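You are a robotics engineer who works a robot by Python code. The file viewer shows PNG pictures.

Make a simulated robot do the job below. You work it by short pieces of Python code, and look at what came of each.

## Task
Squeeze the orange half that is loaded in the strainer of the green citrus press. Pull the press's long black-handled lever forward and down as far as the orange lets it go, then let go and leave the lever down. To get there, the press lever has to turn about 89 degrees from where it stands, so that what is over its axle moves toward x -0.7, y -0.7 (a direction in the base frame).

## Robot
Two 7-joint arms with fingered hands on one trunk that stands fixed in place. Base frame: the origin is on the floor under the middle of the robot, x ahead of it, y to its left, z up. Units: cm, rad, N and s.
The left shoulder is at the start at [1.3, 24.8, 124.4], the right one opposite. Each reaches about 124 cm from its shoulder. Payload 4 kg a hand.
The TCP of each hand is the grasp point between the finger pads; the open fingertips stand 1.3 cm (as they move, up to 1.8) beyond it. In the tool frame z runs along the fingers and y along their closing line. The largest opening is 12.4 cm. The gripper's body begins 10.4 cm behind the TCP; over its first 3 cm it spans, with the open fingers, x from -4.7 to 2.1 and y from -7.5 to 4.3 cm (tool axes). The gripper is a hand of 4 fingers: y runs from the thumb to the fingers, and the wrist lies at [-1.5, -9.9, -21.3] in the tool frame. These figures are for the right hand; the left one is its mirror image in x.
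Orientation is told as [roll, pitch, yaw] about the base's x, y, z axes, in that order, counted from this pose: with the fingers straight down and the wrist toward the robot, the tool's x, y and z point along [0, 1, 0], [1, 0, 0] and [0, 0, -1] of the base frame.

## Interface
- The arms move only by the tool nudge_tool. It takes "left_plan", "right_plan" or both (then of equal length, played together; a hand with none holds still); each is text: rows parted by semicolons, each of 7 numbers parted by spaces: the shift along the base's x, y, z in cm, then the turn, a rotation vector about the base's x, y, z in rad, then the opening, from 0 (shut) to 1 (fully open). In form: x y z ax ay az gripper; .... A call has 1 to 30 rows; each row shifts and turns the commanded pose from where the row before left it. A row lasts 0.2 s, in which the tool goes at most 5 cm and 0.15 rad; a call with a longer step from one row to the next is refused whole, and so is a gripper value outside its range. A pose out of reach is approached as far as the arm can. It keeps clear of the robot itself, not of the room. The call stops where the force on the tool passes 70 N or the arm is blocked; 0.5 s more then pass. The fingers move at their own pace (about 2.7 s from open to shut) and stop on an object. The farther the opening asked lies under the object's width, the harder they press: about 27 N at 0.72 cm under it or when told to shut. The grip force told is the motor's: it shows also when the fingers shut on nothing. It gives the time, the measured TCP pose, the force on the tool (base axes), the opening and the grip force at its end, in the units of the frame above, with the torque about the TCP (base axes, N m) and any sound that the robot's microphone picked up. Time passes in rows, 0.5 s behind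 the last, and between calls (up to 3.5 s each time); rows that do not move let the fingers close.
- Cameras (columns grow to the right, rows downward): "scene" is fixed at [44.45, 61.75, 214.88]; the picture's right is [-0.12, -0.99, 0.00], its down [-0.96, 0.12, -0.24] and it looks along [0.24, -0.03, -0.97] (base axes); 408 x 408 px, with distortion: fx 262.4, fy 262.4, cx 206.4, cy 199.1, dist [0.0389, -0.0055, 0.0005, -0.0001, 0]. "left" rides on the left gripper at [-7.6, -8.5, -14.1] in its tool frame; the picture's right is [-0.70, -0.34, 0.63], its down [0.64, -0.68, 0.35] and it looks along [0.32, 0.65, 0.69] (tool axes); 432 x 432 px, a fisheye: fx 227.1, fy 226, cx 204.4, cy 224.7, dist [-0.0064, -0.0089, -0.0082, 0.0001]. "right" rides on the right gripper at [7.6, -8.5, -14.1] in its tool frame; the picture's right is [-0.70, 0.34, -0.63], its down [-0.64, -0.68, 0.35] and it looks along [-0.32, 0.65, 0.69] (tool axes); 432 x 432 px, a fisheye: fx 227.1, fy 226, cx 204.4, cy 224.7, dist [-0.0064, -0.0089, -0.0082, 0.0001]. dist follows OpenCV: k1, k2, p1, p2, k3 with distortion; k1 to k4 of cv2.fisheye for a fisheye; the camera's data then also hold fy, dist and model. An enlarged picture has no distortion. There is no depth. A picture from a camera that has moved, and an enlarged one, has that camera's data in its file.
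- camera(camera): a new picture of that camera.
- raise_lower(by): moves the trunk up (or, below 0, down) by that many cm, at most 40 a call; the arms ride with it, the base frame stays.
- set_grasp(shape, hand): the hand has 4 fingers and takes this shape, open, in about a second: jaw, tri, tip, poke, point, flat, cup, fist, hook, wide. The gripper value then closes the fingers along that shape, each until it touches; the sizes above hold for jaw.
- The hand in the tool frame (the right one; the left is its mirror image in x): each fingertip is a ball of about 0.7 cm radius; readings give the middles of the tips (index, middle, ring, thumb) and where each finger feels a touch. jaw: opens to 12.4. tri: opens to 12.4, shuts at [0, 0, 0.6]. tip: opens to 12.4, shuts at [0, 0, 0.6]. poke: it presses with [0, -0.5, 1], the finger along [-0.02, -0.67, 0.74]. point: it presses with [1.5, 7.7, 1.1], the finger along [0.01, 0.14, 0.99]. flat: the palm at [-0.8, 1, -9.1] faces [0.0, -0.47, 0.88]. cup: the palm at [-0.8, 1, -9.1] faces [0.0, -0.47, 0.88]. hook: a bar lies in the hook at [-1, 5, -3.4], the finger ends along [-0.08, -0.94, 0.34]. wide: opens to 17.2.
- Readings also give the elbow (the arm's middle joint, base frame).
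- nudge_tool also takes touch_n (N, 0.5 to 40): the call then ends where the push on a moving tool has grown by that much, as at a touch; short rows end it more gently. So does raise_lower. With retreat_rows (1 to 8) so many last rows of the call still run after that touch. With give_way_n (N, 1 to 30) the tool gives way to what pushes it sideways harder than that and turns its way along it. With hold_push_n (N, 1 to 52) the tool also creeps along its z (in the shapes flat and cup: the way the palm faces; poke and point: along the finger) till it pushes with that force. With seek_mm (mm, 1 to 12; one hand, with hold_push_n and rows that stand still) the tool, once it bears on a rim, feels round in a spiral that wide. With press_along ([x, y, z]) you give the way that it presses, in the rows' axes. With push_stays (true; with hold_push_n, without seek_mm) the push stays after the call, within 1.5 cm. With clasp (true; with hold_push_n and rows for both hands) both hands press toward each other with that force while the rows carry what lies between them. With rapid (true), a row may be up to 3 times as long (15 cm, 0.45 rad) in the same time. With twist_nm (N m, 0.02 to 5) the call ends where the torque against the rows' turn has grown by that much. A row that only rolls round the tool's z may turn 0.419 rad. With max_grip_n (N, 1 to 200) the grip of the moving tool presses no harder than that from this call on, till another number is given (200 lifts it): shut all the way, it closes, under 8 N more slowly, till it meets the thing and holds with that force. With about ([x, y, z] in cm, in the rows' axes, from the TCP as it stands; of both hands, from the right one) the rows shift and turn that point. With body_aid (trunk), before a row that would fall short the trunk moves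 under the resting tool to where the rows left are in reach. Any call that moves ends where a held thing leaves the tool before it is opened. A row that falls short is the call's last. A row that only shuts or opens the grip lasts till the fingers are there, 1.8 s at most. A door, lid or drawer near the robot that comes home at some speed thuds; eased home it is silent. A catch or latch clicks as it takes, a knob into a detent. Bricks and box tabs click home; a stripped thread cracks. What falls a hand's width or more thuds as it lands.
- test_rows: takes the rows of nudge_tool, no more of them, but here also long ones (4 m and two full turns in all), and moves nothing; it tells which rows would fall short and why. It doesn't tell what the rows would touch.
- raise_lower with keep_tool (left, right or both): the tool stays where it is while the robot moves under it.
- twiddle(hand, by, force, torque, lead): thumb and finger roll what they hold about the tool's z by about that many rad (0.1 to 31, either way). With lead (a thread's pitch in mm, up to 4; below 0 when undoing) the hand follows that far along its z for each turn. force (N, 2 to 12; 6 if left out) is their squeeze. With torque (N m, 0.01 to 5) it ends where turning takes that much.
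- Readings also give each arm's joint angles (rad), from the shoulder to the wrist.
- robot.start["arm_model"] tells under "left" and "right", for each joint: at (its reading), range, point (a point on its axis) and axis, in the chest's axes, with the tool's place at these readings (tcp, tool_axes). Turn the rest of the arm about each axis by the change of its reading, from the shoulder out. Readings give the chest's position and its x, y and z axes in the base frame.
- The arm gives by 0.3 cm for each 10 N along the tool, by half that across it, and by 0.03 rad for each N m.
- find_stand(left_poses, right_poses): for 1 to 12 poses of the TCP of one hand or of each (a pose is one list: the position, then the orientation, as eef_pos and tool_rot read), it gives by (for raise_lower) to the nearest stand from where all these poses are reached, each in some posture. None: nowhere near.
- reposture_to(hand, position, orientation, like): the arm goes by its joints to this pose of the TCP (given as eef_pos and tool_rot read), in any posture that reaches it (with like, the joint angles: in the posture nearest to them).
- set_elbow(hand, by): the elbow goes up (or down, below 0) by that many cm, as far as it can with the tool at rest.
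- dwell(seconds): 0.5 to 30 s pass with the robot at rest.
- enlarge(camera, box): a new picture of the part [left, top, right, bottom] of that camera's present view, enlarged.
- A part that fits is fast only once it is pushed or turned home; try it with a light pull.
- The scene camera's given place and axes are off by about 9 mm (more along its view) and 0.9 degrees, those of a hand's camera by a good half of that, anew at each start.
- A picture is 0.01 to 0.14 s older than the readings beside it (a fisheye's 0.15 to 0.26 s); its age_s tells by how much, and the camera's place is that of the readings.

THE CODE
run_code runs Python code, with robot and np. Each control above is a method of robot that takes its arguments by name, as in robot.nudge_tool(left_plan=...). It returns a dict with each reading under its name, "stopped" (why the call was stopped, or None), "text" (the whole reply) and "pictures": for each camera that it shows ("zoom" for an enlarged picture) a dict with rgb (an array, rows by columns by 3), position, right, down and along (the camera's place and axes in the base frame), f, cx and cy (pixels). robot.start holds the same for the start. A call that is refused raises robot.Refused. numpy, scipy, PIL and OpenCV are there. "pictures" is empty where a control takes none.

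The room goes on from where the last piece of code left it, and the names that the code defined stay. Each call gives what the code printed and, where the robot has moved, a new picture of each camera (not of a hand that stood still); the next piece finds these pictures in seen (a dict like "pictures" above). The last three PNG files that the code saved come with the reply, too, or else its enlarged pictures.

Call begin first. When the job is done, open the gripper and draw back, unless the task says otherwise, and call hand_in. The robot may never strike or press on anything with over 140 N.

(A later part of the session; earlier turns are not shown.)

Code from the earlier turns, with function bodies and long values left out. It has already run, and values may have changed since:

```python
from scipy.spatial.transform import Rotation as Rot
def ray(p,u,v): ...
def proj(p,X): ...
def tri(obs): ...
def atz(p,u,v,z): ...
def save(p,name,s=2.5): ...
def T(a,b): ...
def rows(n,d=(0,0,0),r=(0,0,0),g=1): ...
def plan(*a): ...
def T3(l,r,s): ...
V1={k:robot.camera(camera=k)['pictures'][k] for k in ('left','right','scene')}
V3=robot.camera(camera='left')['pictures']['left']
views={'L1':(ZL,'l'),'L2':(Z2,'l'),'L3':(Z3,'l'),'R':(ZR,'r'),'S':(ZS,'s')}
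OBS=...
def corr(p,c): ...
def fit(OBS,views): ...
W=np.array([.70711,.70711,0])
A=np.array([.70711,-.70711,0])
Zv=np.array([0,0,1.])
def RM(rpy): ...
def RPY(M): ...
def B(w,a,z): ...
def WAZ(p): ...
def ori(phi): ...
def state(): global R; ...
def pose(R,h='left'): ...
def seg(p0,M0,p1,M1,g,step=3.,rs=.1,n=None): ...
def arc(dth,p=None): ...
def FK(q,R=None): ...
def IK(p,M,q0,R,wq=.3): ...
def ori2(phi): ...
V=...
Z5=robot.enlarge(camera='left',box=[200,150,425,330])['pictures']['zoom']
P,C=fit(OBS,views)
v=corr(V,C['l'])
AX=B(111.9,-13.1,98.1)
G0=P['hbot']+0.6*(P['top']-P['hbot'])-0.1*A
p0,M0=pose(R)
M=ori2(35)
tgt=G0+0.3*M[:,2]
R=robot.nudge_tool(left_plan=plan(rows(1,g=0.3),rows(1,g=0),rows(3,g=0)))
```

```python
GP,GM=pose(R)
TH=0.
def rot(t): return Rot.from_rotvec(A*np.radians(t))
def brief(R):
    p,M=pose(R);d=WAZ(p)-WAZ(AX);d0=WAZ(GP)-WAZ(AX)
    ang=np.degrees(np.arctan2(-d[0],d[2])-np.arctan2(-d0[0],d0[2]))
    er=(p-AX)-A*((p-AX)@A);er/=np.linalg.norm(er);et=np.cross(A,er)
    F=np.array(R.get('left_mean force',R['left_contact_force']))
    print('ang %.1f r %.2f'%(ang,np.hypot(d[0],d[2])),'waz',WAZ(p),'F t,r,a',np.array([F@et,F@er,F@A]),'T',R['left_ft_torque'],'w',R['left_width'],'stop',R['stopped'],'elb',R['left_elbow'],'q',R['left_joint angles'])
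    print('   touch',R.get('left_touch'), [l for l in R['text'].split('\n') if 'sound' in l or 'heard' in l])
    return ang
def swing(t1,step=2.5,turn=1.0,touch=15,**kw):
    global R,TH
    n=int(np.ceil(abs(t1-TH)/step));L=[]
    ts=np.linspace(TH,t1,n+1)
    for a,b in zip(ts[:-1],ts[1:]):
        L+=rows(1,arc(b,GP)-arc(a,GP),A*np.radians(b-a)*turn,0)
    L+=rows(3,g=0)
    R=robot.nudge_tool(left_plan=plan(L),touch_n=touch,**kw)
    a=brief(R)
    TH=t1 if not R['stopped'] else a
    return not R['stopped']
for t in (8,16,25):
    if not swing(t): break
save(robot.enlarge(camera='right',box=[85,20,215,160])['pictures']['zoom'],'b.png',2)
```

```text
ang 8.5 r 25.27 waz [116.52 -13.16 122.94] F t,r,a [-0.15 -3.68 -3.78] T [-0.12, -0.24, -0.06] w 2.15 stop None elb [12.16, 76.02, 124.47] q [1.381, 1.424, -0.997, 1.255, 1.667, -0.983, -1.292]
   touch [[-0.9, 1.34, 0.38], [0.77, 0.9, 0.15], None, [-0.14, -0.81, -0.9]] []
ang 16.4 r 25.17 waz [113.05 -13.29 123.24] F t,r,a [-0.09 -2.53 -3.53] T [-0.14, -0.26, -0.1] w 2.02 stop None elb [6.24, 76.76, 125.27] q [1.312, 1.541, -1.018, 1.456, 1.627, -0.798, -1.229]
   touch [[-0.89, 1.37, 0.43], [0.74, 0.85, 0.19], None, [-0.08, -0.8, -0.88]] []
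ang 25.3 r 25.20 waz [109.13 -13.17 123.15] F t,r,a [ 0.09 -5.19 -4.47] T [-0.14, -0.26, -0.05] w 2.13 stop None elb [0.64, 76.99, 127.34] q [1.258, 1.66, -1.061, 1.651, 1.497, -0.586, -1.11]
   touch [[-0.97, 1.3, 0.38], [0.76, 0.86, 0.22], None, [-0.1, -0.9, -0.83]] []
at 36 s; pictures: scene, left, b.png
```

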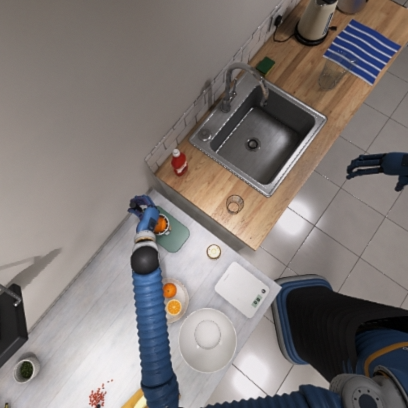

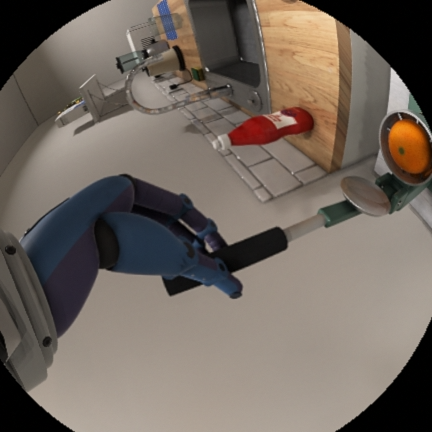

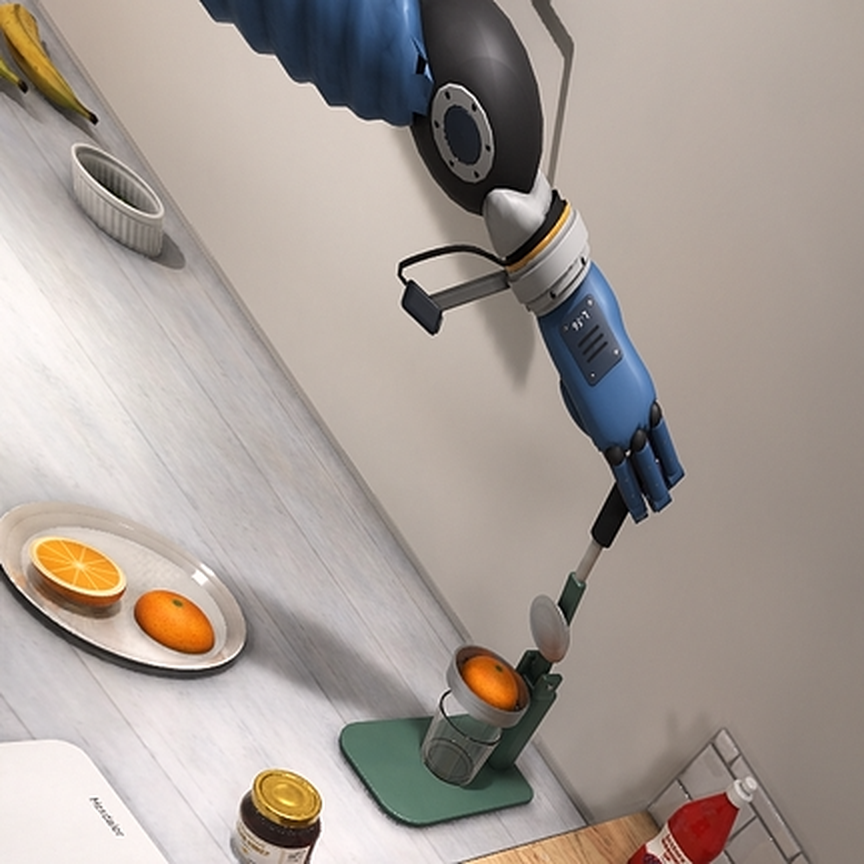

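```python
def swing(t1,step=2.5,turn=1.0,touch=15,relax=.02,**kw):
    global R,TH
    n=int(np.ceil(abs(t1-TH)/step));L=[]
    ts=np.linspace(TH,t1,n+1)
    p,M=pose(R);er=(p-AX)-A*((p-AX)@A);er/=np.linalg.norm(er)
    F=np.array(R.get('left_mean force',R['left_contact_force']))
    c=relax*((F@er)*er+(F@A)*A)
    for a,b in zip(ts[:-1],ts[1:]):
        L+=rows(1,arc(b,GP)-arc(a,GP)+c/n,A*np.radians(b-a)*turn,0)
    L+=rows(3,g=0)
    R=robot.nudge_tool(left_plan=plan(L),touch_n=touch,**kw)
    a=brief(R)
    TH=t1 if not R['stopped'] else a
    return not R['stopped']
for t in (35,45,54,62):
    if not swing(t,touch=12): break
save(robot.enlarge(camera='right',box=[50,20,200,170])['pictures']['zoom'],'b.png',2)
s_=corr(V1['scene'],C['s']);l3=corr(V3,C['l']);l1=corr(V1['left'],C['l'])
for n,a,b,c in [('orange',(169.5,290),(279,282),(237,274)),('half',(174,307),(280,306),(228,293)),('jar lid',(214,251.5),(351,218),(300,259))]:
    print(n,tri([(s_,*a),(l3,*b),(l1,*c)]))
print('bowl rim',tri([(s_,207.5,340),(l3,315,359)]))
```

```text
ang 35.4 r 25.08 waz [104.81 -13.19 122.16] F t,r,a [ 0.37 -3.4  -2.66] T [-0.09, -0.25, -0.1] w 2.1 stop None elb [-4.79, 76.34, 128.39] q [1.232, 1.768, -1.15, 1.834, 1.124, -0.367, -0.803]
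   touch [[-0.86, 1.25, 0.5], [0.72, 0.82, 0.19], None, [-0.05, -0.87, -0.79]] []
ang 45.0 r 25.13 waz [100.89 -13.39 120.69] F t,r,a [ 1.01 -5.68  0.75] T [-0.04, -0.18, -0.18] w 2.01 stop None elb [-8.43, 75.97, 126.63] q [1.473, 1.827, -1.45, 1.974, 0.469, -0.302, -0.319]
   touch [[-0.9, 1.41, 0.51], [0.69, 0.82, 0.29], None, [-0.17, -0.78, -0.87]] []
ang 54.3 r 25.04 waz [ 97.43 -13.19 118.54] F t,r,a [ 1.16 -1.58 -2.84] T [-0.02, -0.16, -0.2] w 2.01 stop None elb [-10.92, 75.35, 121.31] q [1.815, 1.885, -1.826, 2.066, -0.063, -0.323, -0.007]
   touch [[-0.75, 1.43, 0.49], [0.73, 0.97, 0.35], None, [-0.15, -0.83, -0.76]] []
ang 62.5 r 25.06 waz [ 94.65 -13.32 116.28] F t,r,a [ 1.03 -2.08 -1.  ] T [-0.01, -0.13, -0.2] w 1.98 stop None elb [-12.61, 74.34, 114.93] q [2.084, 1.962, -2.119, 2.117, -0.449, -0.344, 0.15]
   touch [[-0.78, 1.38, 0.54], [0.68, 0.94, 0.29], None, [-0.07, -0.79, -0.85]] []
orange (array([35.17, 83.4 , 82.13]), [0.16, 0.24, 0.12])
half (array([27.62, 81.55, 84.26]), [0.14, 0.22, 0.28])
jar lid (array([49.95, 60.01, 89.9 ]), [0.19, 0.25, 0.09])
bowl rim (array([15.09, 67.36, 94.52]), [0.32, 0.32])
at 46 s; pictures: scene, left, b.png
```

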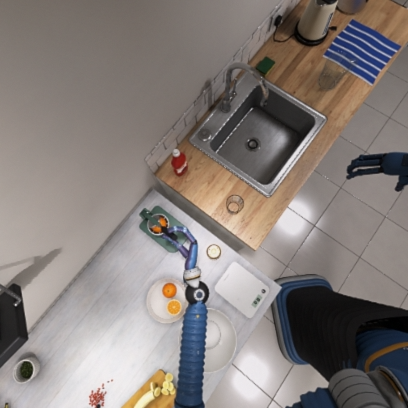

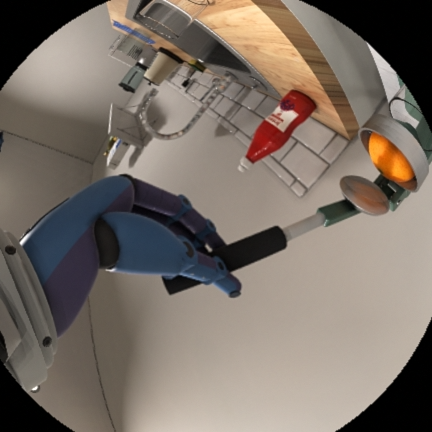

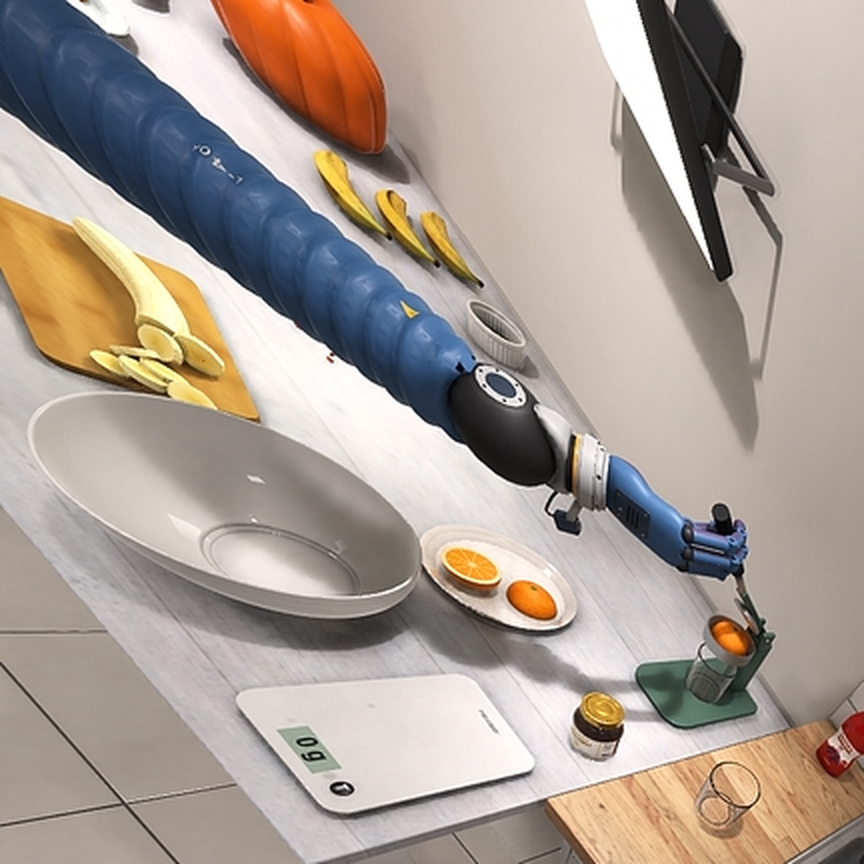

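```python
R=robot.set_elbow(hand='left',by=15);brief(R)
for t in (68,72,75,78):
    if not swing(t,step=1.5,turn=0,touch=10): break
    F=np.array(R['left_mean force'])
    if np.linalg.norm(F)>12: break
save(robot.enlarge(camera='right',box=[85,70,185,160])['pictures']['zoom'],'b.png',2)
save(robot.enlarge(camera='left',box=[280,90,432,270])['pictures']['zoom'],'a.png',2)
```

```text
ang 62.4 r 25.10 waz [ 94.66 -13.3  116.34] F t,r,a [ 2.61 -1.11 -1.56] T [-0.05, -0.17, -0.17] w 1.88 stop None elb [-10.42, 75.19, 129.04] q [1.216, 1.888, -1.487, 2.119, -0.834, -0.543, 0.75]
   touch [[-0.84, 1.48, 0.49], [0.71, 1.11, 0.41], None, [-0.09, -0.75, -0.83]] []
ang 68.9 r 25.06 waz [ 92.75 -13.37 114.26] F t,r,a [ 1.13 -4.74 -1.51] T [0.03, -0.24, -0.16] w 1.89 stop None elb [-11.09, 75.05, 129.3] q [1.21, 1.897, -1.532, 2.155, -0.88, -0.597, 0.77]
   touch [[-0.73, 1.45, 0.55], [0.68, 0.95, 0.4], None, [-0.16, -0.59, -0.85]] []
ang 72.6 r 24.97 waz [ 91.8  -13.31 112.91] F t,r,a [ 0.22 -3.9  -1.83] T [0.06, -0.34, -0.2] w 1.88 stop None elb [-10.85, 75.36, 129.28] q [1.203, 1.897, -1.562, 2.169, -0.913, -0.634, 0.785]
   touch [[-0.78, 1.5, 0.65], [0.72, 0.94, 0.36], None, [-0.18, -0.7, -0.83]] []
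ang 75.5 r 25.04 waz [ 91.02 -13.51 111.91] F t,r,a [ 0.88 -4.04 -0.  ] T [0.08, -0.42, -0.24] w 1.88 stop None elb [-11.0, 75.01, 129.35] q [1.197, 1.899, -1.587, 2.178, -0.942, -0.66, 0.803]
   touch [[-0.85, 1.63, 0.6], [0.72, 0.98, 0.31], None, [-0.08, -0.48, -1.59]] []
ang 78.4 r 24.93 waz [ 90.45 -13.45 110.81] F t,r,a [ 1.   -2.89 -2.51] T [0.03, -0.49, -0.34] w 1.8 stop None elb [-10.79, 75.33, 129.5] q [1.19, 1.895, -1.607, 2.185, -0.972, -0.686, 0.819]
   touch [[-0.81, 1.55, 0.62], [0.78, 1.02, 0.45], None, [0.06, -0.39, -1.54]] []
at 55 s; pictures: scene, left, b.png, a.png
```

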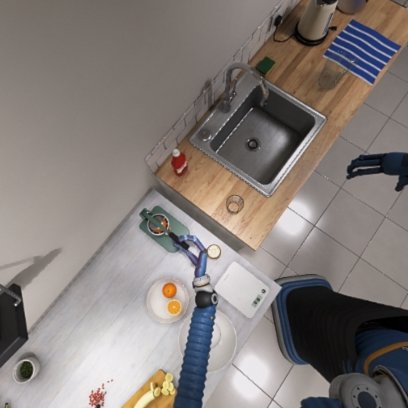

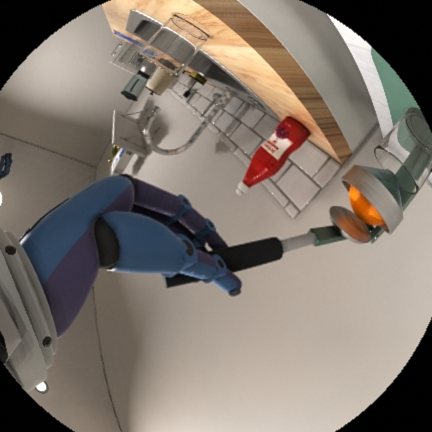

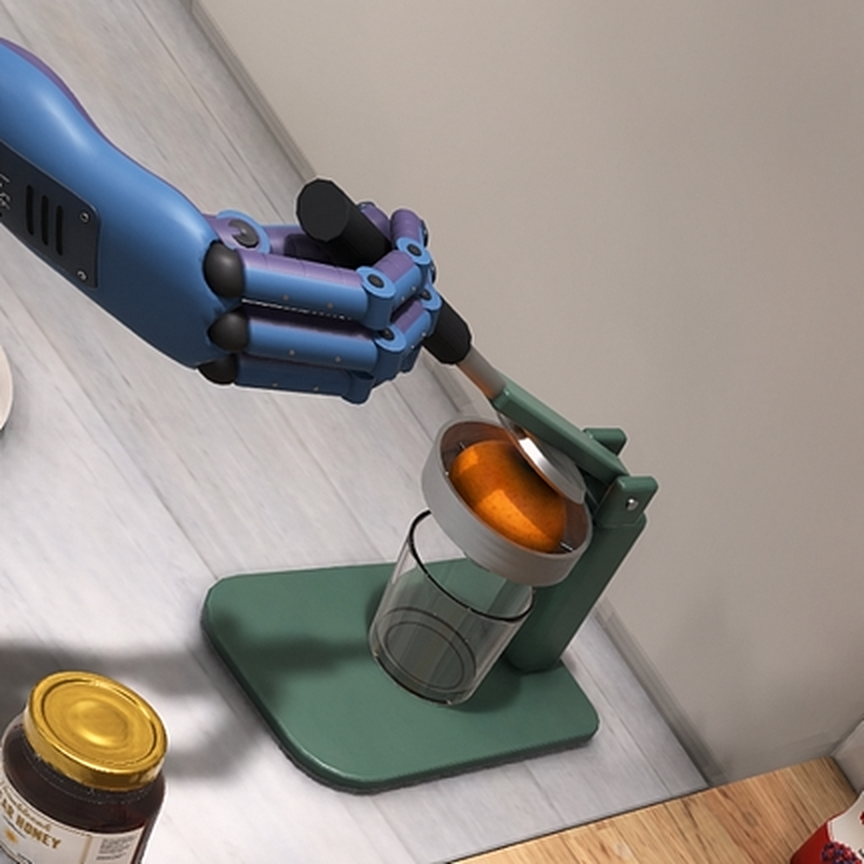

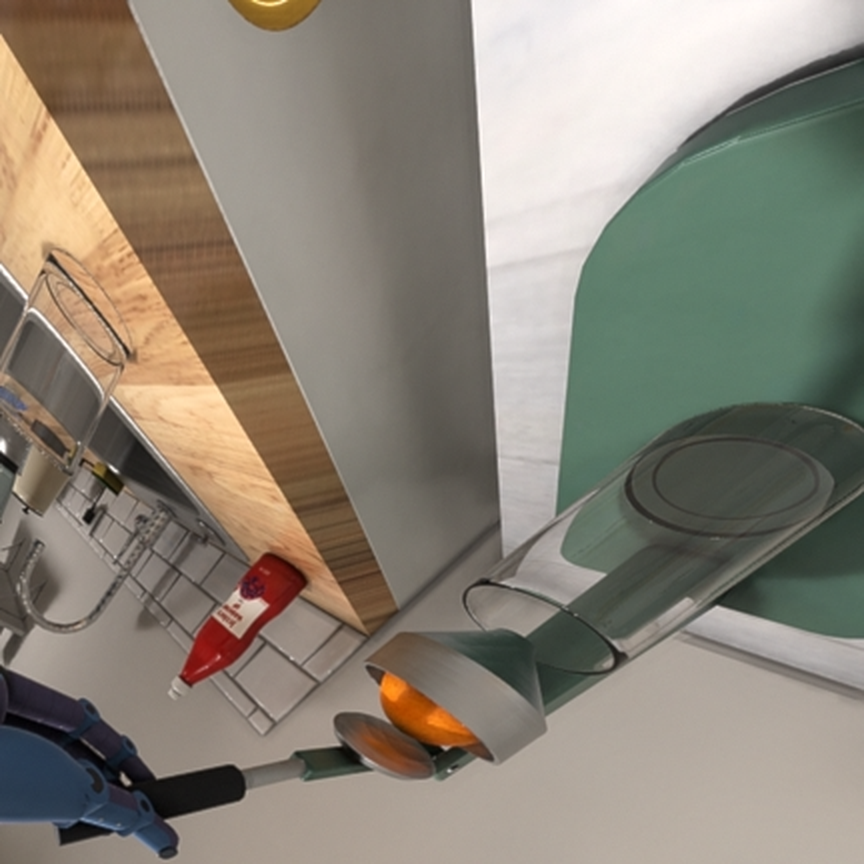

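```python
for t in (80,82,84,86,88):
    if not swing(t,step=0.7,turn=0,touch=20): break
    F=np.array(R['left_mean force'])
    if np.linalg.norm(F)>22: break
save(robot.enlarge(camera='right',box=[85,70,185,160])['pictures']['zoom'],'b.png',2)
```

```text
ang 80.9 r 24.83 waz [ 90.   -13.38 109.8 ] F t,r,a [ 0.58 -0.76 -0.71] T [0.03, -0.51, -0.39] w 1.85 stop None elb [-10.49, 75.42, 129.28] q [1.185, 1.89, -1.627, 2.185, -0.993, -0.705, 0.833]
   touch [[-0.63, 1.63, 0.61], [0.67, 1.05, 0.39], None, [0.09, -0.36, -1.5]] []
ang 82.6 r 24.83 waz [ 89.66 -13.53 109.14] F t,r,a [0.59 1.8  0.75] T [0.03, -0.57, -0.39] w 1.85 stop None elb [-10.47, 75.38, 129.41] q [1.18, 1.887, -1.641, 2.187, -1.011, -0.721, 0.843]
   touch [[-0.65, 1.57, 0.66], [0.71, 1.21, 0.55], None, [0.13, -0.35, -1.5]] []
ang 84.4 r 24.89 waz [ 89.28 -13.52 108.48] F t,r,a [ 0.8   0.82 -0.43] T [0.04, -0.48, -0.37] w 1.88 stop None elb [-10.16, 75.33, 129.32] q [1.173, 1.883, -1.653, 2.189, -1.023, -0.738, 0.846]
   touch [[-0.76, 1.57, 0.77], [0.68, 1.21, 0.51], None, [0.1, -0.31, -1.58]] []
ang 86.6 r 24.78 waz [ 89.   -13.44 107.57] F t,r,a [-1.83 -3.07 -2.  ] T [0.07, -0.41, -0.34] w 1.86 stop None elb [-10.19, 75.64, 129.41] q [1.166, 1.878, -1.663, 2.192, -1.031, -0.756, 0.846]
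   touch [[-0.64, 1.58, 0.68], [0.82, 1.25, 0.5], None, [0.1, -0.25, -1.61]] []
ang 88.5 r 24.77 waz [ 88.69 -13.43 106.77] F t,r,a [-4.74 -1.28 -0.18] T [-0.03, -0.32, -0.44] w 1.75 stop None elb [-10.01, 75.38, 129.15] q [1.159, 1.873, -1.676, 2.19, -1.044, -0.768, 0.857]
   touch [[-0.79, 1.51, 0.52], [0.92, 1.28, 0.57], None, [0.3, -0.3, -1.57]] []
at 63 s; pictures: scene, left, b.png
```

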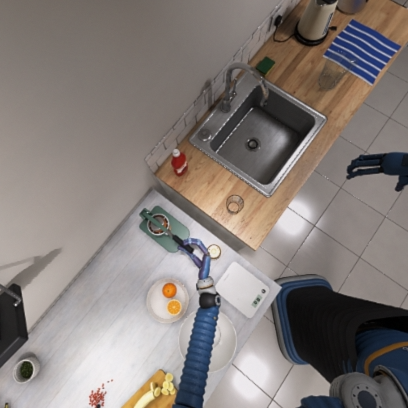

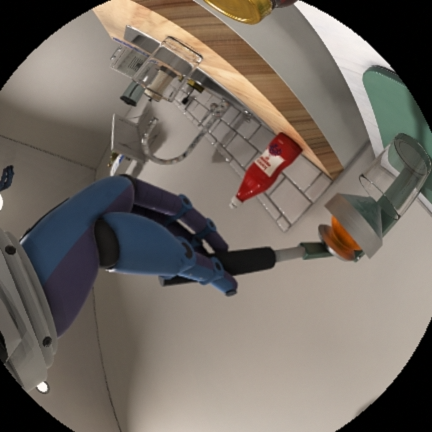

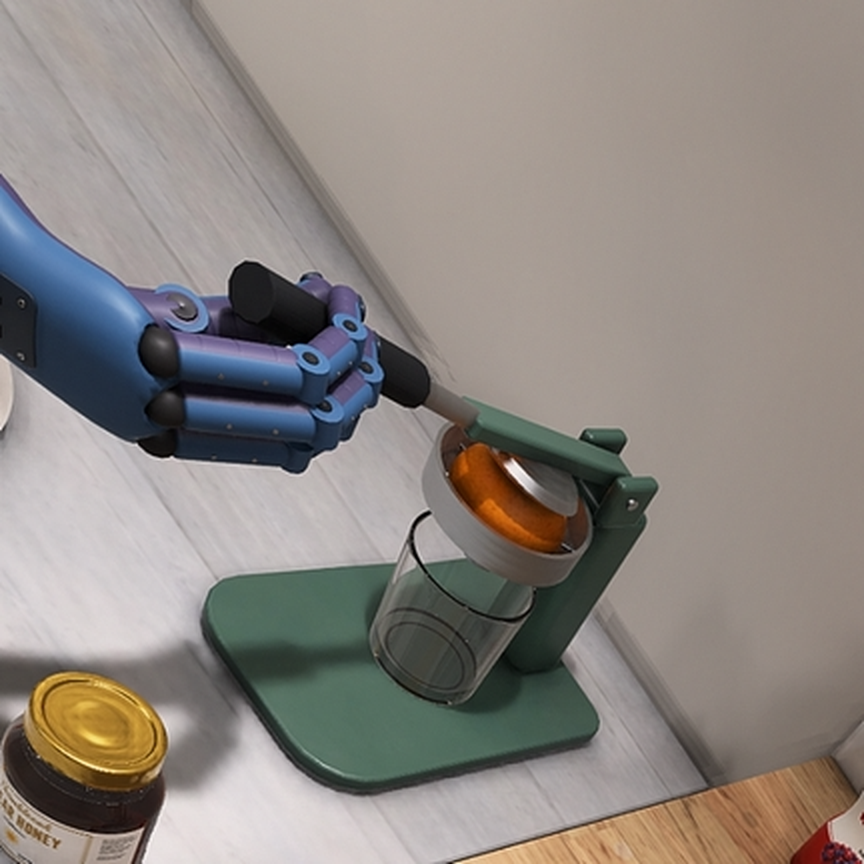

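```python
for t in (89.5,91,92.5,94):
    if not swing(t,step=0.5,turn=0,touch=20): break
    F=np.array(R['left_mean force'])
    if np.linalg.norm(F)>22: break
save(robot.enlarge(camera='right',box=[85,70,185,160])['pictures']['zoom'],'b.png',2)
save(robot.enlarge(camera='left',box=[200,150,410,320])['pictures']['zoom'],'a.png',2)
```

```text
ang 89.8 r 24.76 waz [ 88.52 -13.45 106.25] F t,r,a [-7.05 -0.69  0.83] T [-0.06, -0.22, -0.27] w 1.75 stop None elb [-9.67, 75.62, 128.88] q [1.154, 1.869, -1.682, 2.19, -1.045, -0.778, 0.855]
   touch [[-0.8, 1.43, 0.72], [0.91, 1.49, 0.67], None, [0.18, -0.24, -1.55]] []
ang 90.7 r 24.84 waz [ 88.32 -13.52 105.91] F t,r,a [-11.01   0.53   2.15] T [-0.03, -0.19, -0.19] w 1.87 stop None elb [-9.33, 75.49, 128.67] q [1.148, 1.864, -1.689, 2.189, -1.049, -0.792, 0.855]
   touch [[-0.73, 1.37, 0.62], [0.94, 1.3, 0.61], None, [0.02, -0.61, -0.43]] []
ang 92.4 r 24.74 waz [ 88.2  -13.17 105.18] F t,r,a [-9.3  -1.13  8.55] T [-0.03, 0.12, 0.01] w 1.4 stop None elb [-9.05, 75.93, 128.64] q [1.143, 1.857, -1.696, 2.192, -1.042, -0.803, 0.843]
   touch [[-0.21, 1.04, 0.99], [0.91, 1.24, 0.74], [2.33, 0.96, -0.04], [0.24, -0.84, 0.75]] []
ang 94.9 r 24.81 waz [ 87.84 -13.4  104.16] F t,r,a [-2.34 -0.29  4.29] T [0.0, -0.02, 0.0] w 0.0 stop stopped in row 6 (left hand): the held thing left the tool; the commanded pose is now the measured one elb [-8.4, 75.8, 128.68] q [1.134, 1.848, -1.712, 2.192, -1.054, -0.824, 0.845]
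   touch [None, None, [2.98, 0.19, 0.32], None] []
at 70 s; pictures: scene, left, b.png, a.png
```

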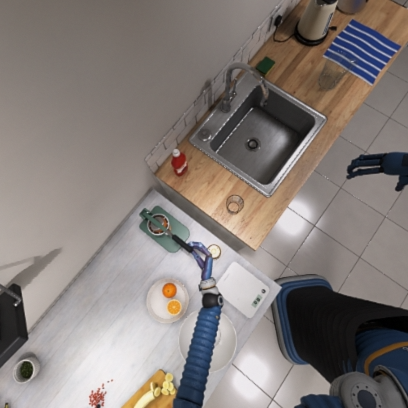

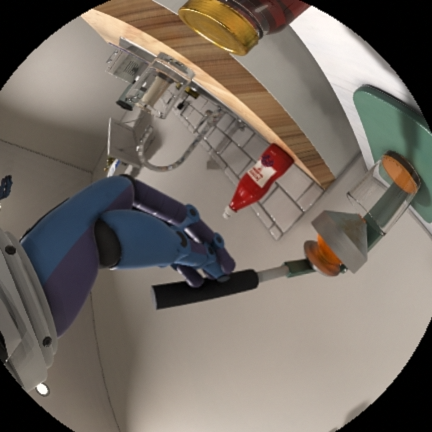

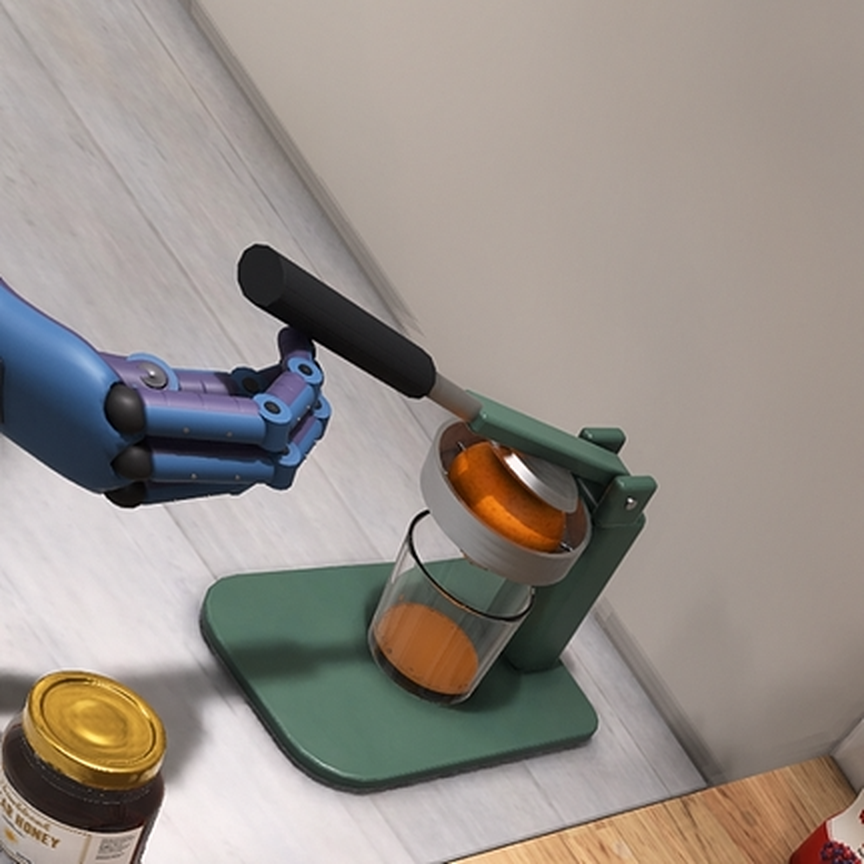

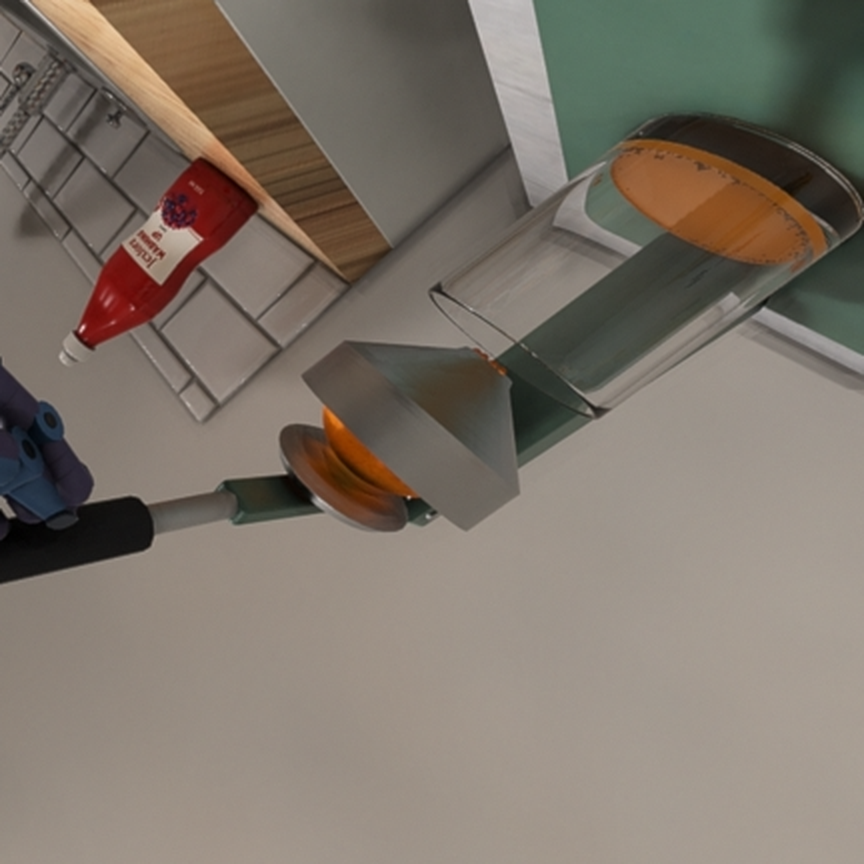

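```python
ZR2=robot.enlarge(camera='right',box=[85,70,185,160])['pictures']['zoom']
def lever_angle(Zp,cam,pix,ref):
    o,d=ray(corr(Zp,C[cam]),pix[0]/2,pix[1]/2)
    X=o+d*((P[ref]-o)@A)/(d@A)
    d1=WAZ(X)-WAZ(AX);d0=WAZ(P[ref])-WAZ(AX)
    return WAZ(X),np.degrees(np.arctan2(-d1[0],d1[2])-np.arctan2(-d0[0],d0[2])).round(1),np.hypot(d1[0],d1[2]).round(1),np.hypot(d0[0],d0[2]).round(1)
print('now',lever_angle(ZR2,'r',(262,275),'top'),' at 88.5:',lever_angle(ZR2,'r',(251,293),'top'),' at 78.4',lever_angle(ZR2,'r',(323,210),'top'))
R=robot.nudge_tool(left_plan=plan(rows(3,-2.5*W-0.3*Zv+0.2*A,g=0),rows(5,-7.5*W+1.5*Zv,g=0),rows(2,g=0)),touch_n=8);brief(R)
save(robot.enlarge(camera='right',box=[50,70,185,170])['pictures']['zoom'],'b.png',2)
```

```text
now (array([ 84.34, -13.03, 109.4 ]), np.float64(86.8), np.float64(29.8), np.float64(29.6))  at 88.5: (array([ 84.1 , -13.03, 108.49]), np.float64(88.6), np.float64(29.7), np.float64(29.6))  at 78.4 (array([ 86.11, -13.03, 112.7 ]), np.float64(79.6), np.float64(29.6), np.float64(29.6))
ang 97.4 r 34.82 waz [ 77.79 -13.24 105.11] F t,r,a [0.24 0.02 0.16] T [-0.01, 0.0, -0.03] w 0.0 stop None elb [-12.16, 74.92, 130.89] q [1.084, 1.93, -1.749, 2.407, -1.042, -0.949, 0.74]
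   touch None []
at 77 s; pictures: scene, left, b.png
```

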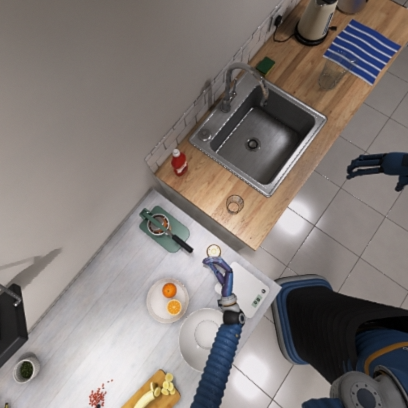

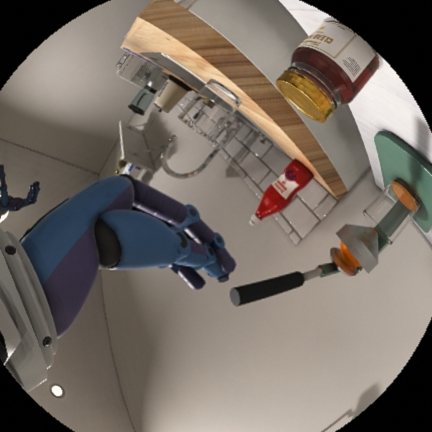

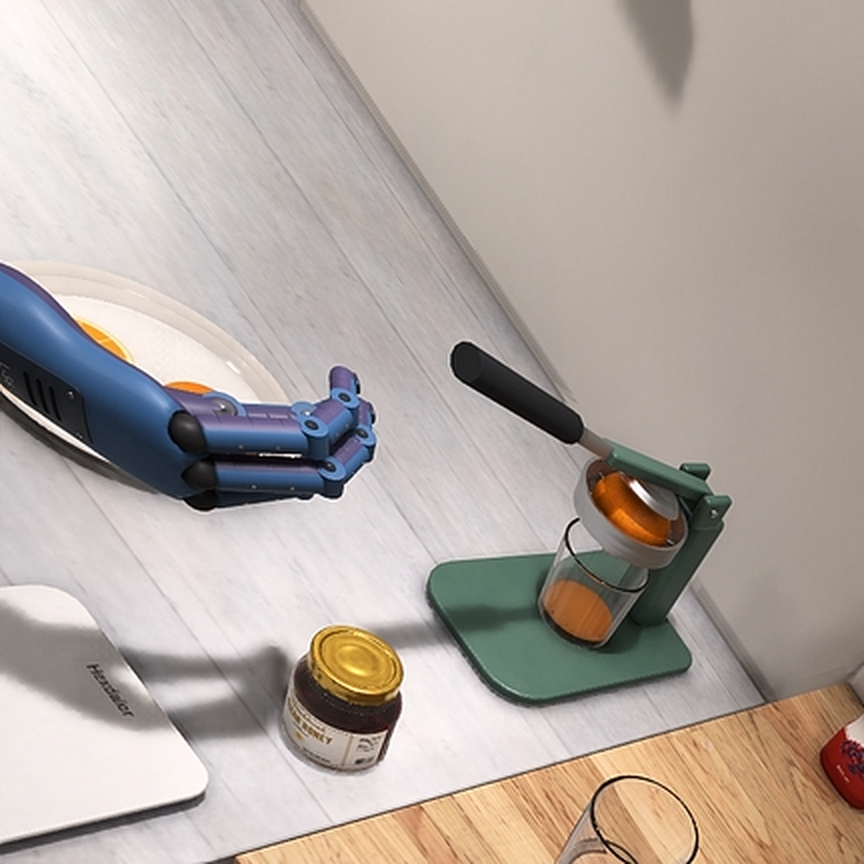

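```python
R=robot.nudge_tool(left_plan=plan(rows(7,20*Zv+1*W,g=0.6)));brief(R)
TL=86.8
hb,ht=arc(TL,P['hbot']),arc(TL,P['top'])
er=(ht-hb);er-=A*(er@A);er/=np.linalg.norm(er);et=np.cross(A,er)
print('handle',WAZ(hb),WAZ(ht),WAZ(er),WAZ(et))
def palm_ori(n):
    y=.882*A-.471*n;z=.471*A+.882*n;return np.stack([np.cross(y,z),y,z],1)
MP=palm_ori(et)
PALM=np.array([.8,1,-9.1])
HC=hb+.5*(ht-hb)-1.15*et
def palm_tcp(h): return HC+h*Zv-MP@PALM
print(WAZ(palm_tcp(0)),WAZ(palm_tcp(18)))
p0,M0=pose(R)
L=seg(p0,M0,palm_tcp(20),MP,1,n=24)
print(robot.test_rows(left_plan=plan(L,rows(5,-23*Zv)))['text'])
q=np.array(R['left_joint angles'])
for k in range(1,9):
    rv=Rot.from_matrix(MP@M0.T).as_rotvec()
    q=IK(p0+(palm_tcp(20)-p0)*k/8,Rot.from_rotvec(rv*k/8).as_matrix()@M0,q,R);a,b,pts=FK(q,R);print(q,pts[3],pts[5])
q=IK(palm_tcp(-2),MP,q,R);a,b,pts=FK(q,R);print(q,pts[3],pts[5])
```

```text
ang 69.7 r 42.93 waz [ 78.67 -13.23 125.28] F t,r,a [ 0.71  0.24 -0.07] T [0.02, -0.02, -0.03] w 7.29 stop None elb [-20.3, 70.4, 137.37] q [1.1, 2.14, -1.271, 2.494, -0.527, -0.641, 0.559]
   touch None []
handle [ 94.27 -13.01 104.64] [ 84.48 -13.03 109.33] [-0.9   0.    0.43] [-0.43 -0.   -0.9 ]
[ 85.47  -9.62 100.71] [ 85.47  -9.62 118.71]
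every row is in reach
left fingertips at the last pose, as now bent (base frame): [[56.8, 64.2, 99.6], [57.9, 65.3, 98.9], [59.0, 66.6, 98.6], [50.5, 68.9, 95.5]]
[ 0.99  2.17 -1.12  2.44 -0.26 -0.46  0.64] [-20.1   69.45 141.17] [ 24.98  58.35 128.42]
[ 0.84  2.23 -0.96  2.36 -0.05 -0.25  0.76] [-19.08  67.72 146.27] [ 26.49  60.97 132.29]
[ 0.69  2.28 -0.86  2.26  0.1  -0.02  0.91] [-16.78  66.02 151.09] [ 28.7   64.47 135.39]
[ 0.54  2.31 -0.79  2.13  0.2   0.24  1.06] [-13.31  64.97 154.6 ] [ 31.52  68.62 137.45]
[ 0.41  2.3  -0.73  1.99  0.26  0.49  1.23] [ -9.09  64.98 156.28] [ 34.81  73.14 138.27]
[ 0.28  2.27 -0.68  1.85  0.3   0.74  1.39] [ -4.55  66.   156.1 ] [ 38.38  77.72 137.76]
[ 0.15  2.21 -0.62  1.71  0.34  0.96  1.56] [ -0.04  67.66 154.3 ] [ 42.06  82.03 135.91]
[ 0.01  2.14 -0.53  1.57  0.38  1.17  1.73] [  4.23  69.53 151.22] [ 45.63  85.79 132.82]
[-0.17  1.86 -0.45  1.54  0.24  1.03  1.56] [  6.76  75.06 137.1 ] [ 45.63  85.8  110.82]
at 81 s; pictures: scene, left
```

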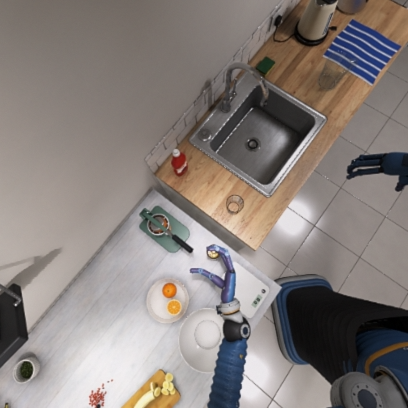

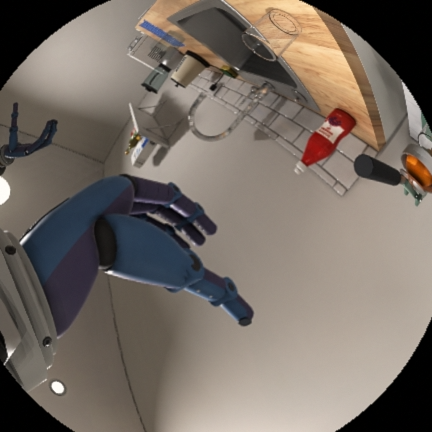

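```python
for px in ((20,286),(28,340)):
    o,d=ray(s_,*px)
    print([WAZ(o+d*(z_-o[2])/d[2]) for z_ in (110,125,140,155)])
R=robot.set_grasp(shape='flat',hand='left');print(R['left_fingertips'],R['left_width'])
p0,M0=pose(R)
L=seg(p0,M0,palm_tcp(20),MP,1,n=26)
t=robot.test_rows(left_plan=plan(L))['text'];print(t)
if t.startswith('every'):
    R=robot.nudge_tool(left_plan=plan(L));brief(R);print(R['left_fingertips'])
    save(robot.enlarge(camera='right',box=[70,10,200,160])['pictures']['zoom'],'b.png',2)
```

```text
[array([127.88, -62.39, 110.  ]), array([120.35, -55.26, 125.  ]), array([112.82, -48.12, 140.  ]), array([105.29, -40.98, 155.  ])]
[array([111.67, -73.1 , 110.  ]), array([106.46, -64.43, 125.  ]), array([101.25, -55.77, 140.  ]), array([ 96.03, -47.1 , 155.  ])]
[[-1.15, 11.33, -2.02], [1.12, 12.28, -1.27], [3.2, 11.64, -2.09], [-5.39, 7.37, -5.23]] 11.63
every row is in reach
left fingertips at the last pose, as now bent (base frame): [[61.6, 62.2, 127.9], [63.8, 62.8, 126.7], [64.5, 65.0, 126.1], [55.6, 63.4, 130.5]]
ang 68.4 r 34.73 waz [ 85.55  -9.64 120.72] F t,r,a [-0.4  -0.31  0.07] T [-0.01, 0.0, 0.02] w 11.63 stop None elb [5.62, 67.72, 154.07] q [-0.021, 2.211, -0.565, 1.587, 0.473, 1.199, 1.656]
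   touch None []
[[-1.23, 11.91, -2.6], [1.09, 13.07, -1.96], [3.32, 12.08, -2.48], [-4.73, 7.91, -5.26]]
at 88 s; pictures: scene, left, b.png
```

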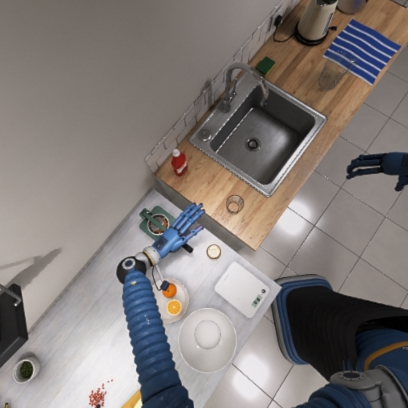

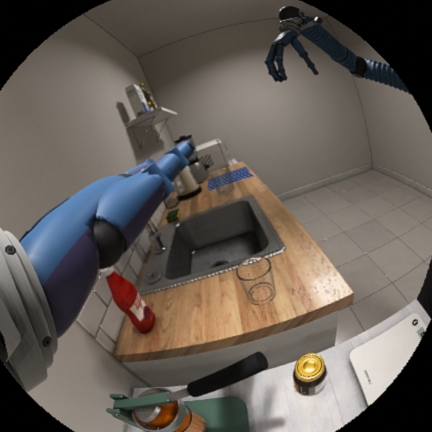

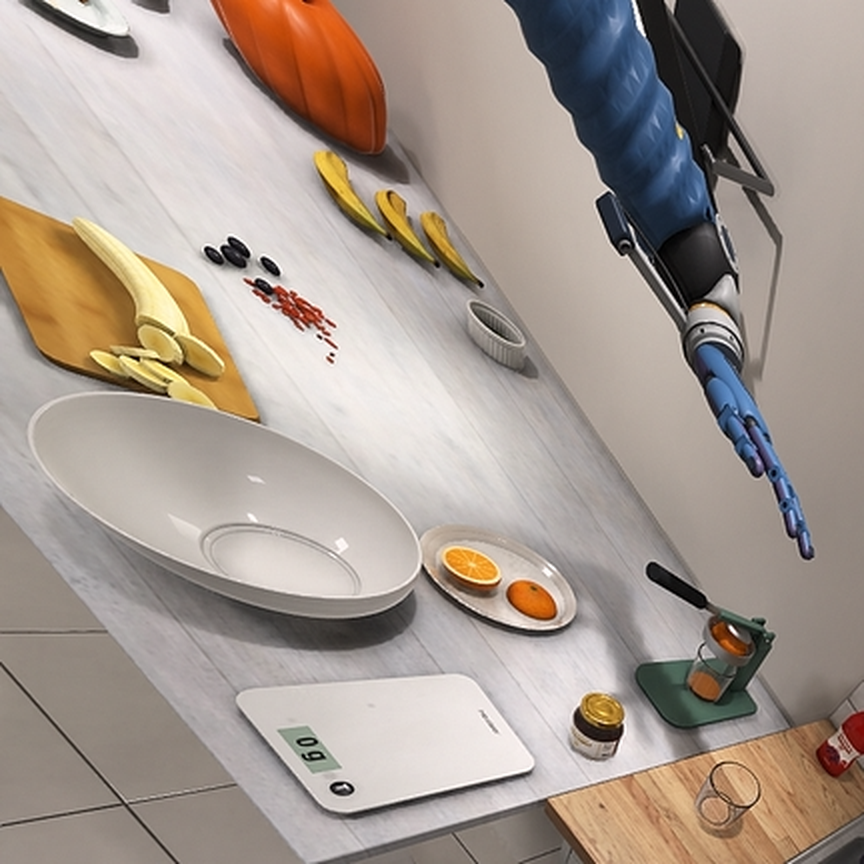

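```python
R=robot.nudge_tool(left_plan=plan(rows(7,-14*Zv-1.0*er)),touch_n=5);brief(R)
if not R['stopped']:
    R=robot.nudge_tool(left_plan=plan(rows(24,-7.2*Zv)),touch_n=4);brief(R)
print(R['text'])
ZR3=robot.enlarge(camera='right',box=[85,70,185,160])['pictures']['zoom'];save(ZR3,'b.png',2)
save(robot.camera(camera='left')['pictures']['left'],'a.png',2)
```

```text
ang 91.2 r 26.80 waz [ 86.39  -9.6  106.32] F t,r,a [-0.39  0.42 -0.57] T [-0.01, -0.02, -0.03] w 11.63 stop None elb [8.1, 71.82, 145.53] q [-0.152, 2.04, -0.52, 1.573, 0.414, 1.107, 1.529]
   touch None []
ang 103.2 r 25.46 waz [ 86.57  -9.48 100.69] F t,r,a [-2.77 -2.49  0.49] T [0.03, 0.21, -0.13] w 11.63 stop stopped in row 21 (left hand): the force on the tool changed by as much as was asked; the commanded pose now lies on the row's line, as far along as the tool got elb [9.41, 73.65, 141.83] q [-0.241, 1.972, -0.463, 1.546, 0.382, 1.08, 1.494]
   touch [None, None, None, [-2.08, 0.48, -8.42]] []
clock: 99.3
left_eef_pos: [54.51, 67.92, 100.69]
left_tool_rot: [-0.499, -0.431, -0.567]
left_contact_force: [2.3, 1.6, 2.5]
left_ft_torque: [0.03, 0.21, -0.13]
left_width: 11.63
left_grasp_force: 0.0
left_shape: flat
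left_fingertips: [[-1.23, 11.91, -2.6], [1.09, 13.07, -1.96], [3.32, 12.08, -2.48], [-4.21, 8.05, -5.35]]
left_touch: [-, -, -, [-2.08, 0.48, -8.42]]
left_joint angles: [-0.241, 1.972, -0.463, 1.546, 0.382, 1.08, 1.494]
left_elbow: [9.41, 73.65, 141.83]
right_eef_pos: [62.15, 10.88, 137.98]
right_tool_rot: [-0.002, 0.006, 1.097]
right_contact_force: [0.5, -0.2, 1.0]
right_ft_torque: [0.01, 0.0, -0.01]
right_width: 12.4
right_grasp_force: 0.0
right_shape: jaw
right_fingertips: [[0.82, 6.89, 0.48], [-0.9, 6.91, 0.52], [-2.54, 7.0, 0.02], [0.01, -6.91, 0.11]]
right_joint angles: [1.916, 0.408, -1.276, 1.689, -1.384, 1.318, -2.854]
right_elbow: [47.4, -41.97, 141.16]
left joints allow a turn about the tool's z of: [5.585, -1.571]
trunk travel left (down, up): [-40.0, 7.8]
chest position: [-2.02, 0.58, 124.37]
chest axes: [[0.9998, -0.0001, -0.0199], [0.0, 1.0, -0.0041], [0.0199, 0.0041, 0.9998]]
stopped in row 21 (left hand): the force on the tool changed by as much as was asked; the commanded pose now lies on the row's line, as far along as the tool got
at 99 s; pictures: scene, left, b.png, a.png
```

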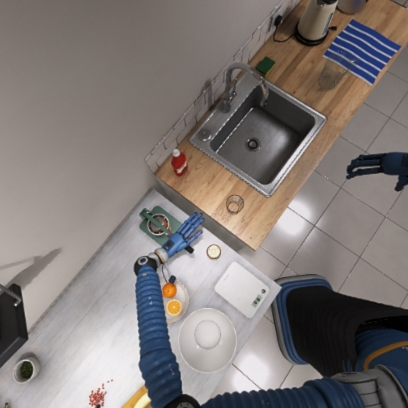

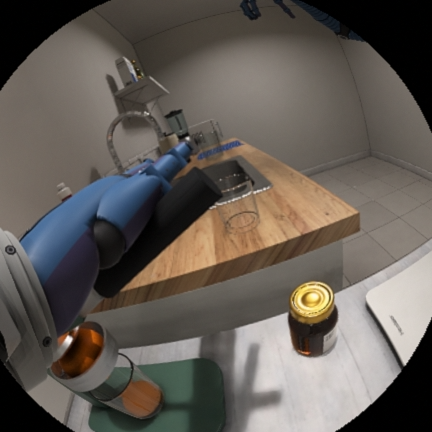

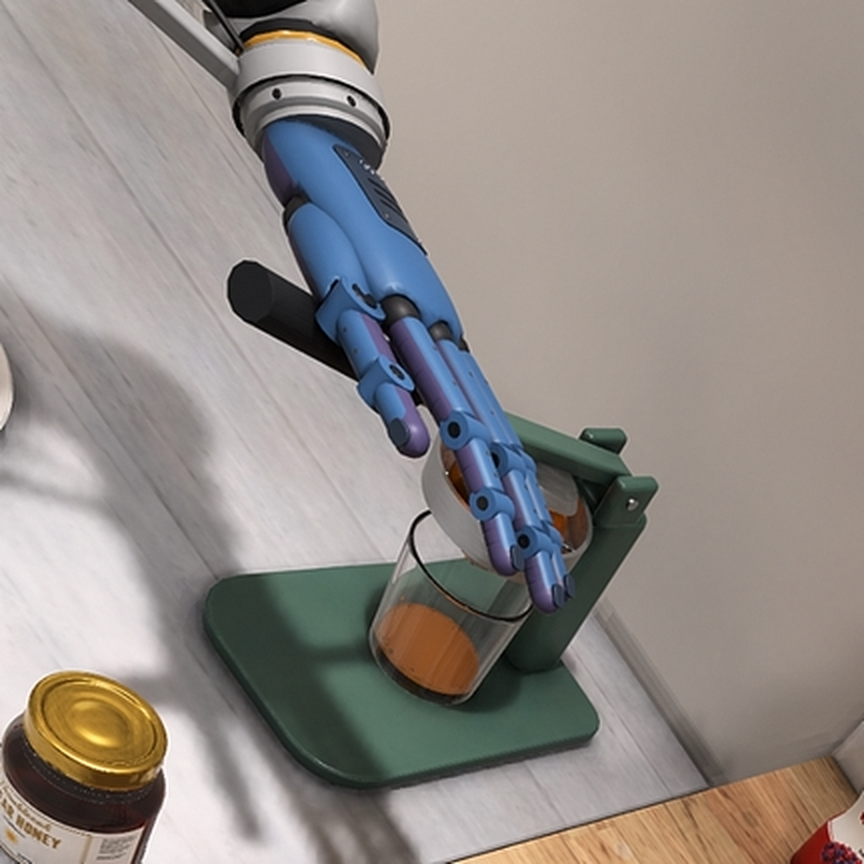

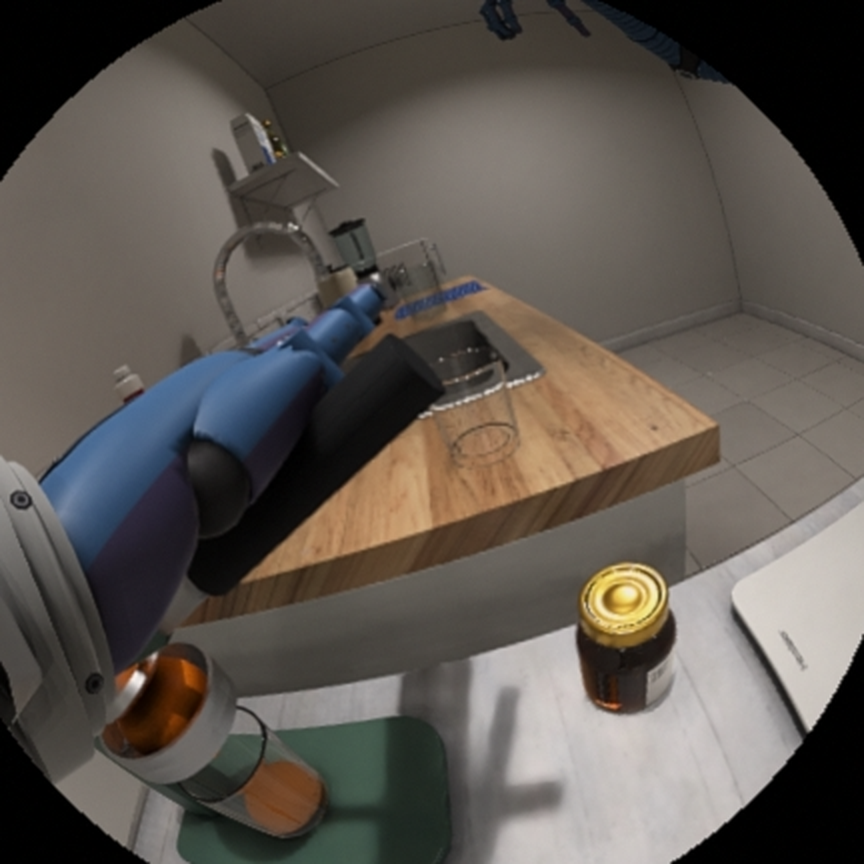

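```python
def lever_end():
    Zp=robot.enlarge(camera='right',box=[85,70,185,160])['pictures']['zoom']
    g=Zp['rgb'].astype(float).mean(2)
    sub=g[105:215,100:135]<70
    ys,xs=np.nonzero(sub)
    m=xs<xs.min()+8
    ex,ey=xs.min()+100,ys[m].mean()+105
    rgb=Zp['rgb'].astype(float);gr=(rgb[...,1]-rgb[...,0]>14)&(rgb[...,1]>rgb[...,2])
    yb,xb=np.nonzero(gr[335:400,270:310])
    return Zp,(ex,round(ey,1)),(xb.mean().round(2),yb.mean().round(2))
Zp,e,b=lever_end();print(e,b,lever_angle(Zp,'r',(2*e[0]+24,2*e[1]+4),'top'))
dirn=(0.5*et-0.5*Zv);dirn/=np.linalg.norm(dirn)
for i in range(6):
    R=robot.nudge_tool(left_plan=plan(rows(3,0.3*dirn),rows(4)),touch_n=20)
    F=np.array(R.get('left_mean force',R['left_contact_force']))
    Zp,e,b=lever_end()
    print(WAZ(R['left_eef_pos']),'F waz',WAZ(F),'Ft %.1f'%(F@et),R['stopped'],R.get('left_touch'),e,b,lever_angle(Zp,'r',(2*e[0]+24,2*e[1]+4),'top')[1])
    if np.linalg.norm(F)>22 or R['stopped']: break
save(Zp,'b.png',2)
```

```text
(np.int64(114), np.float64(144.4)) (np.float64(11.34), np.float64(19.43)) (array([ 84.35, -13.03, 108.51]), np.float64(88.4), np.float64(29.5), np.float64(29.6))
[ 86.44  -9.55 100.56] F waz [ 1.25 -0.23  3.75] Ft -3.9 None [None, None, None, [-1.95, 0.54, -8.51]] (np.int64(113), np.float64(146.3)) (np.float64(11.23), np.float64(19.43)) 88.7
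[ 86.42  -9.53 100.42] F waz [3.89 1.4  4.15] Ft -5.4 None [None, None, None, [-2.54, 0.54, -8.4]] (np.int64(111), np.float64(148.8)) (np.float64(11.27), np.float64(19.39)) 89.2
[ 86.39  -9.6  100.08] F waz [1.74 0.4  6.08] Ft -6.2 None [None, None, None, [-2.24, 0.55, -8.54]] (np.int64(109), np.float64(150.8)) (np.float64(11.21), np.float64(19.29)) 89.8
[86.19 -9.61 99.83] F waz [3.56 0.45 7.05] Ft -7.9 None [None, None, None, [-2.1, 0.61, -8.49]] (np.int64(108), np.float64(153.2)) (np.float64(11.31), np.float64(19.35)) 90.2
[86.19 -9.72 99.56] F waz [3.37 0.84 9.72] Ft -10.2 None [None, None, None, [-2.06, 0.73, -8.5]] (np.int64(106), np.float64(155.6)) (np.float64(11.16), np.float64(19.53)) 90.2
[86.06 -9.66 99.54] F waz [ 3.16 -0.7  11.86] Ft -12.1 None [None, None, None, [-2.14, 0.5, -8.45]] (np.int64(105), np.float64(156.7)) (np.float64(11.31), np.float64(19.54)) 90.7
at 110 s; pictures: scene, left, b.png
```

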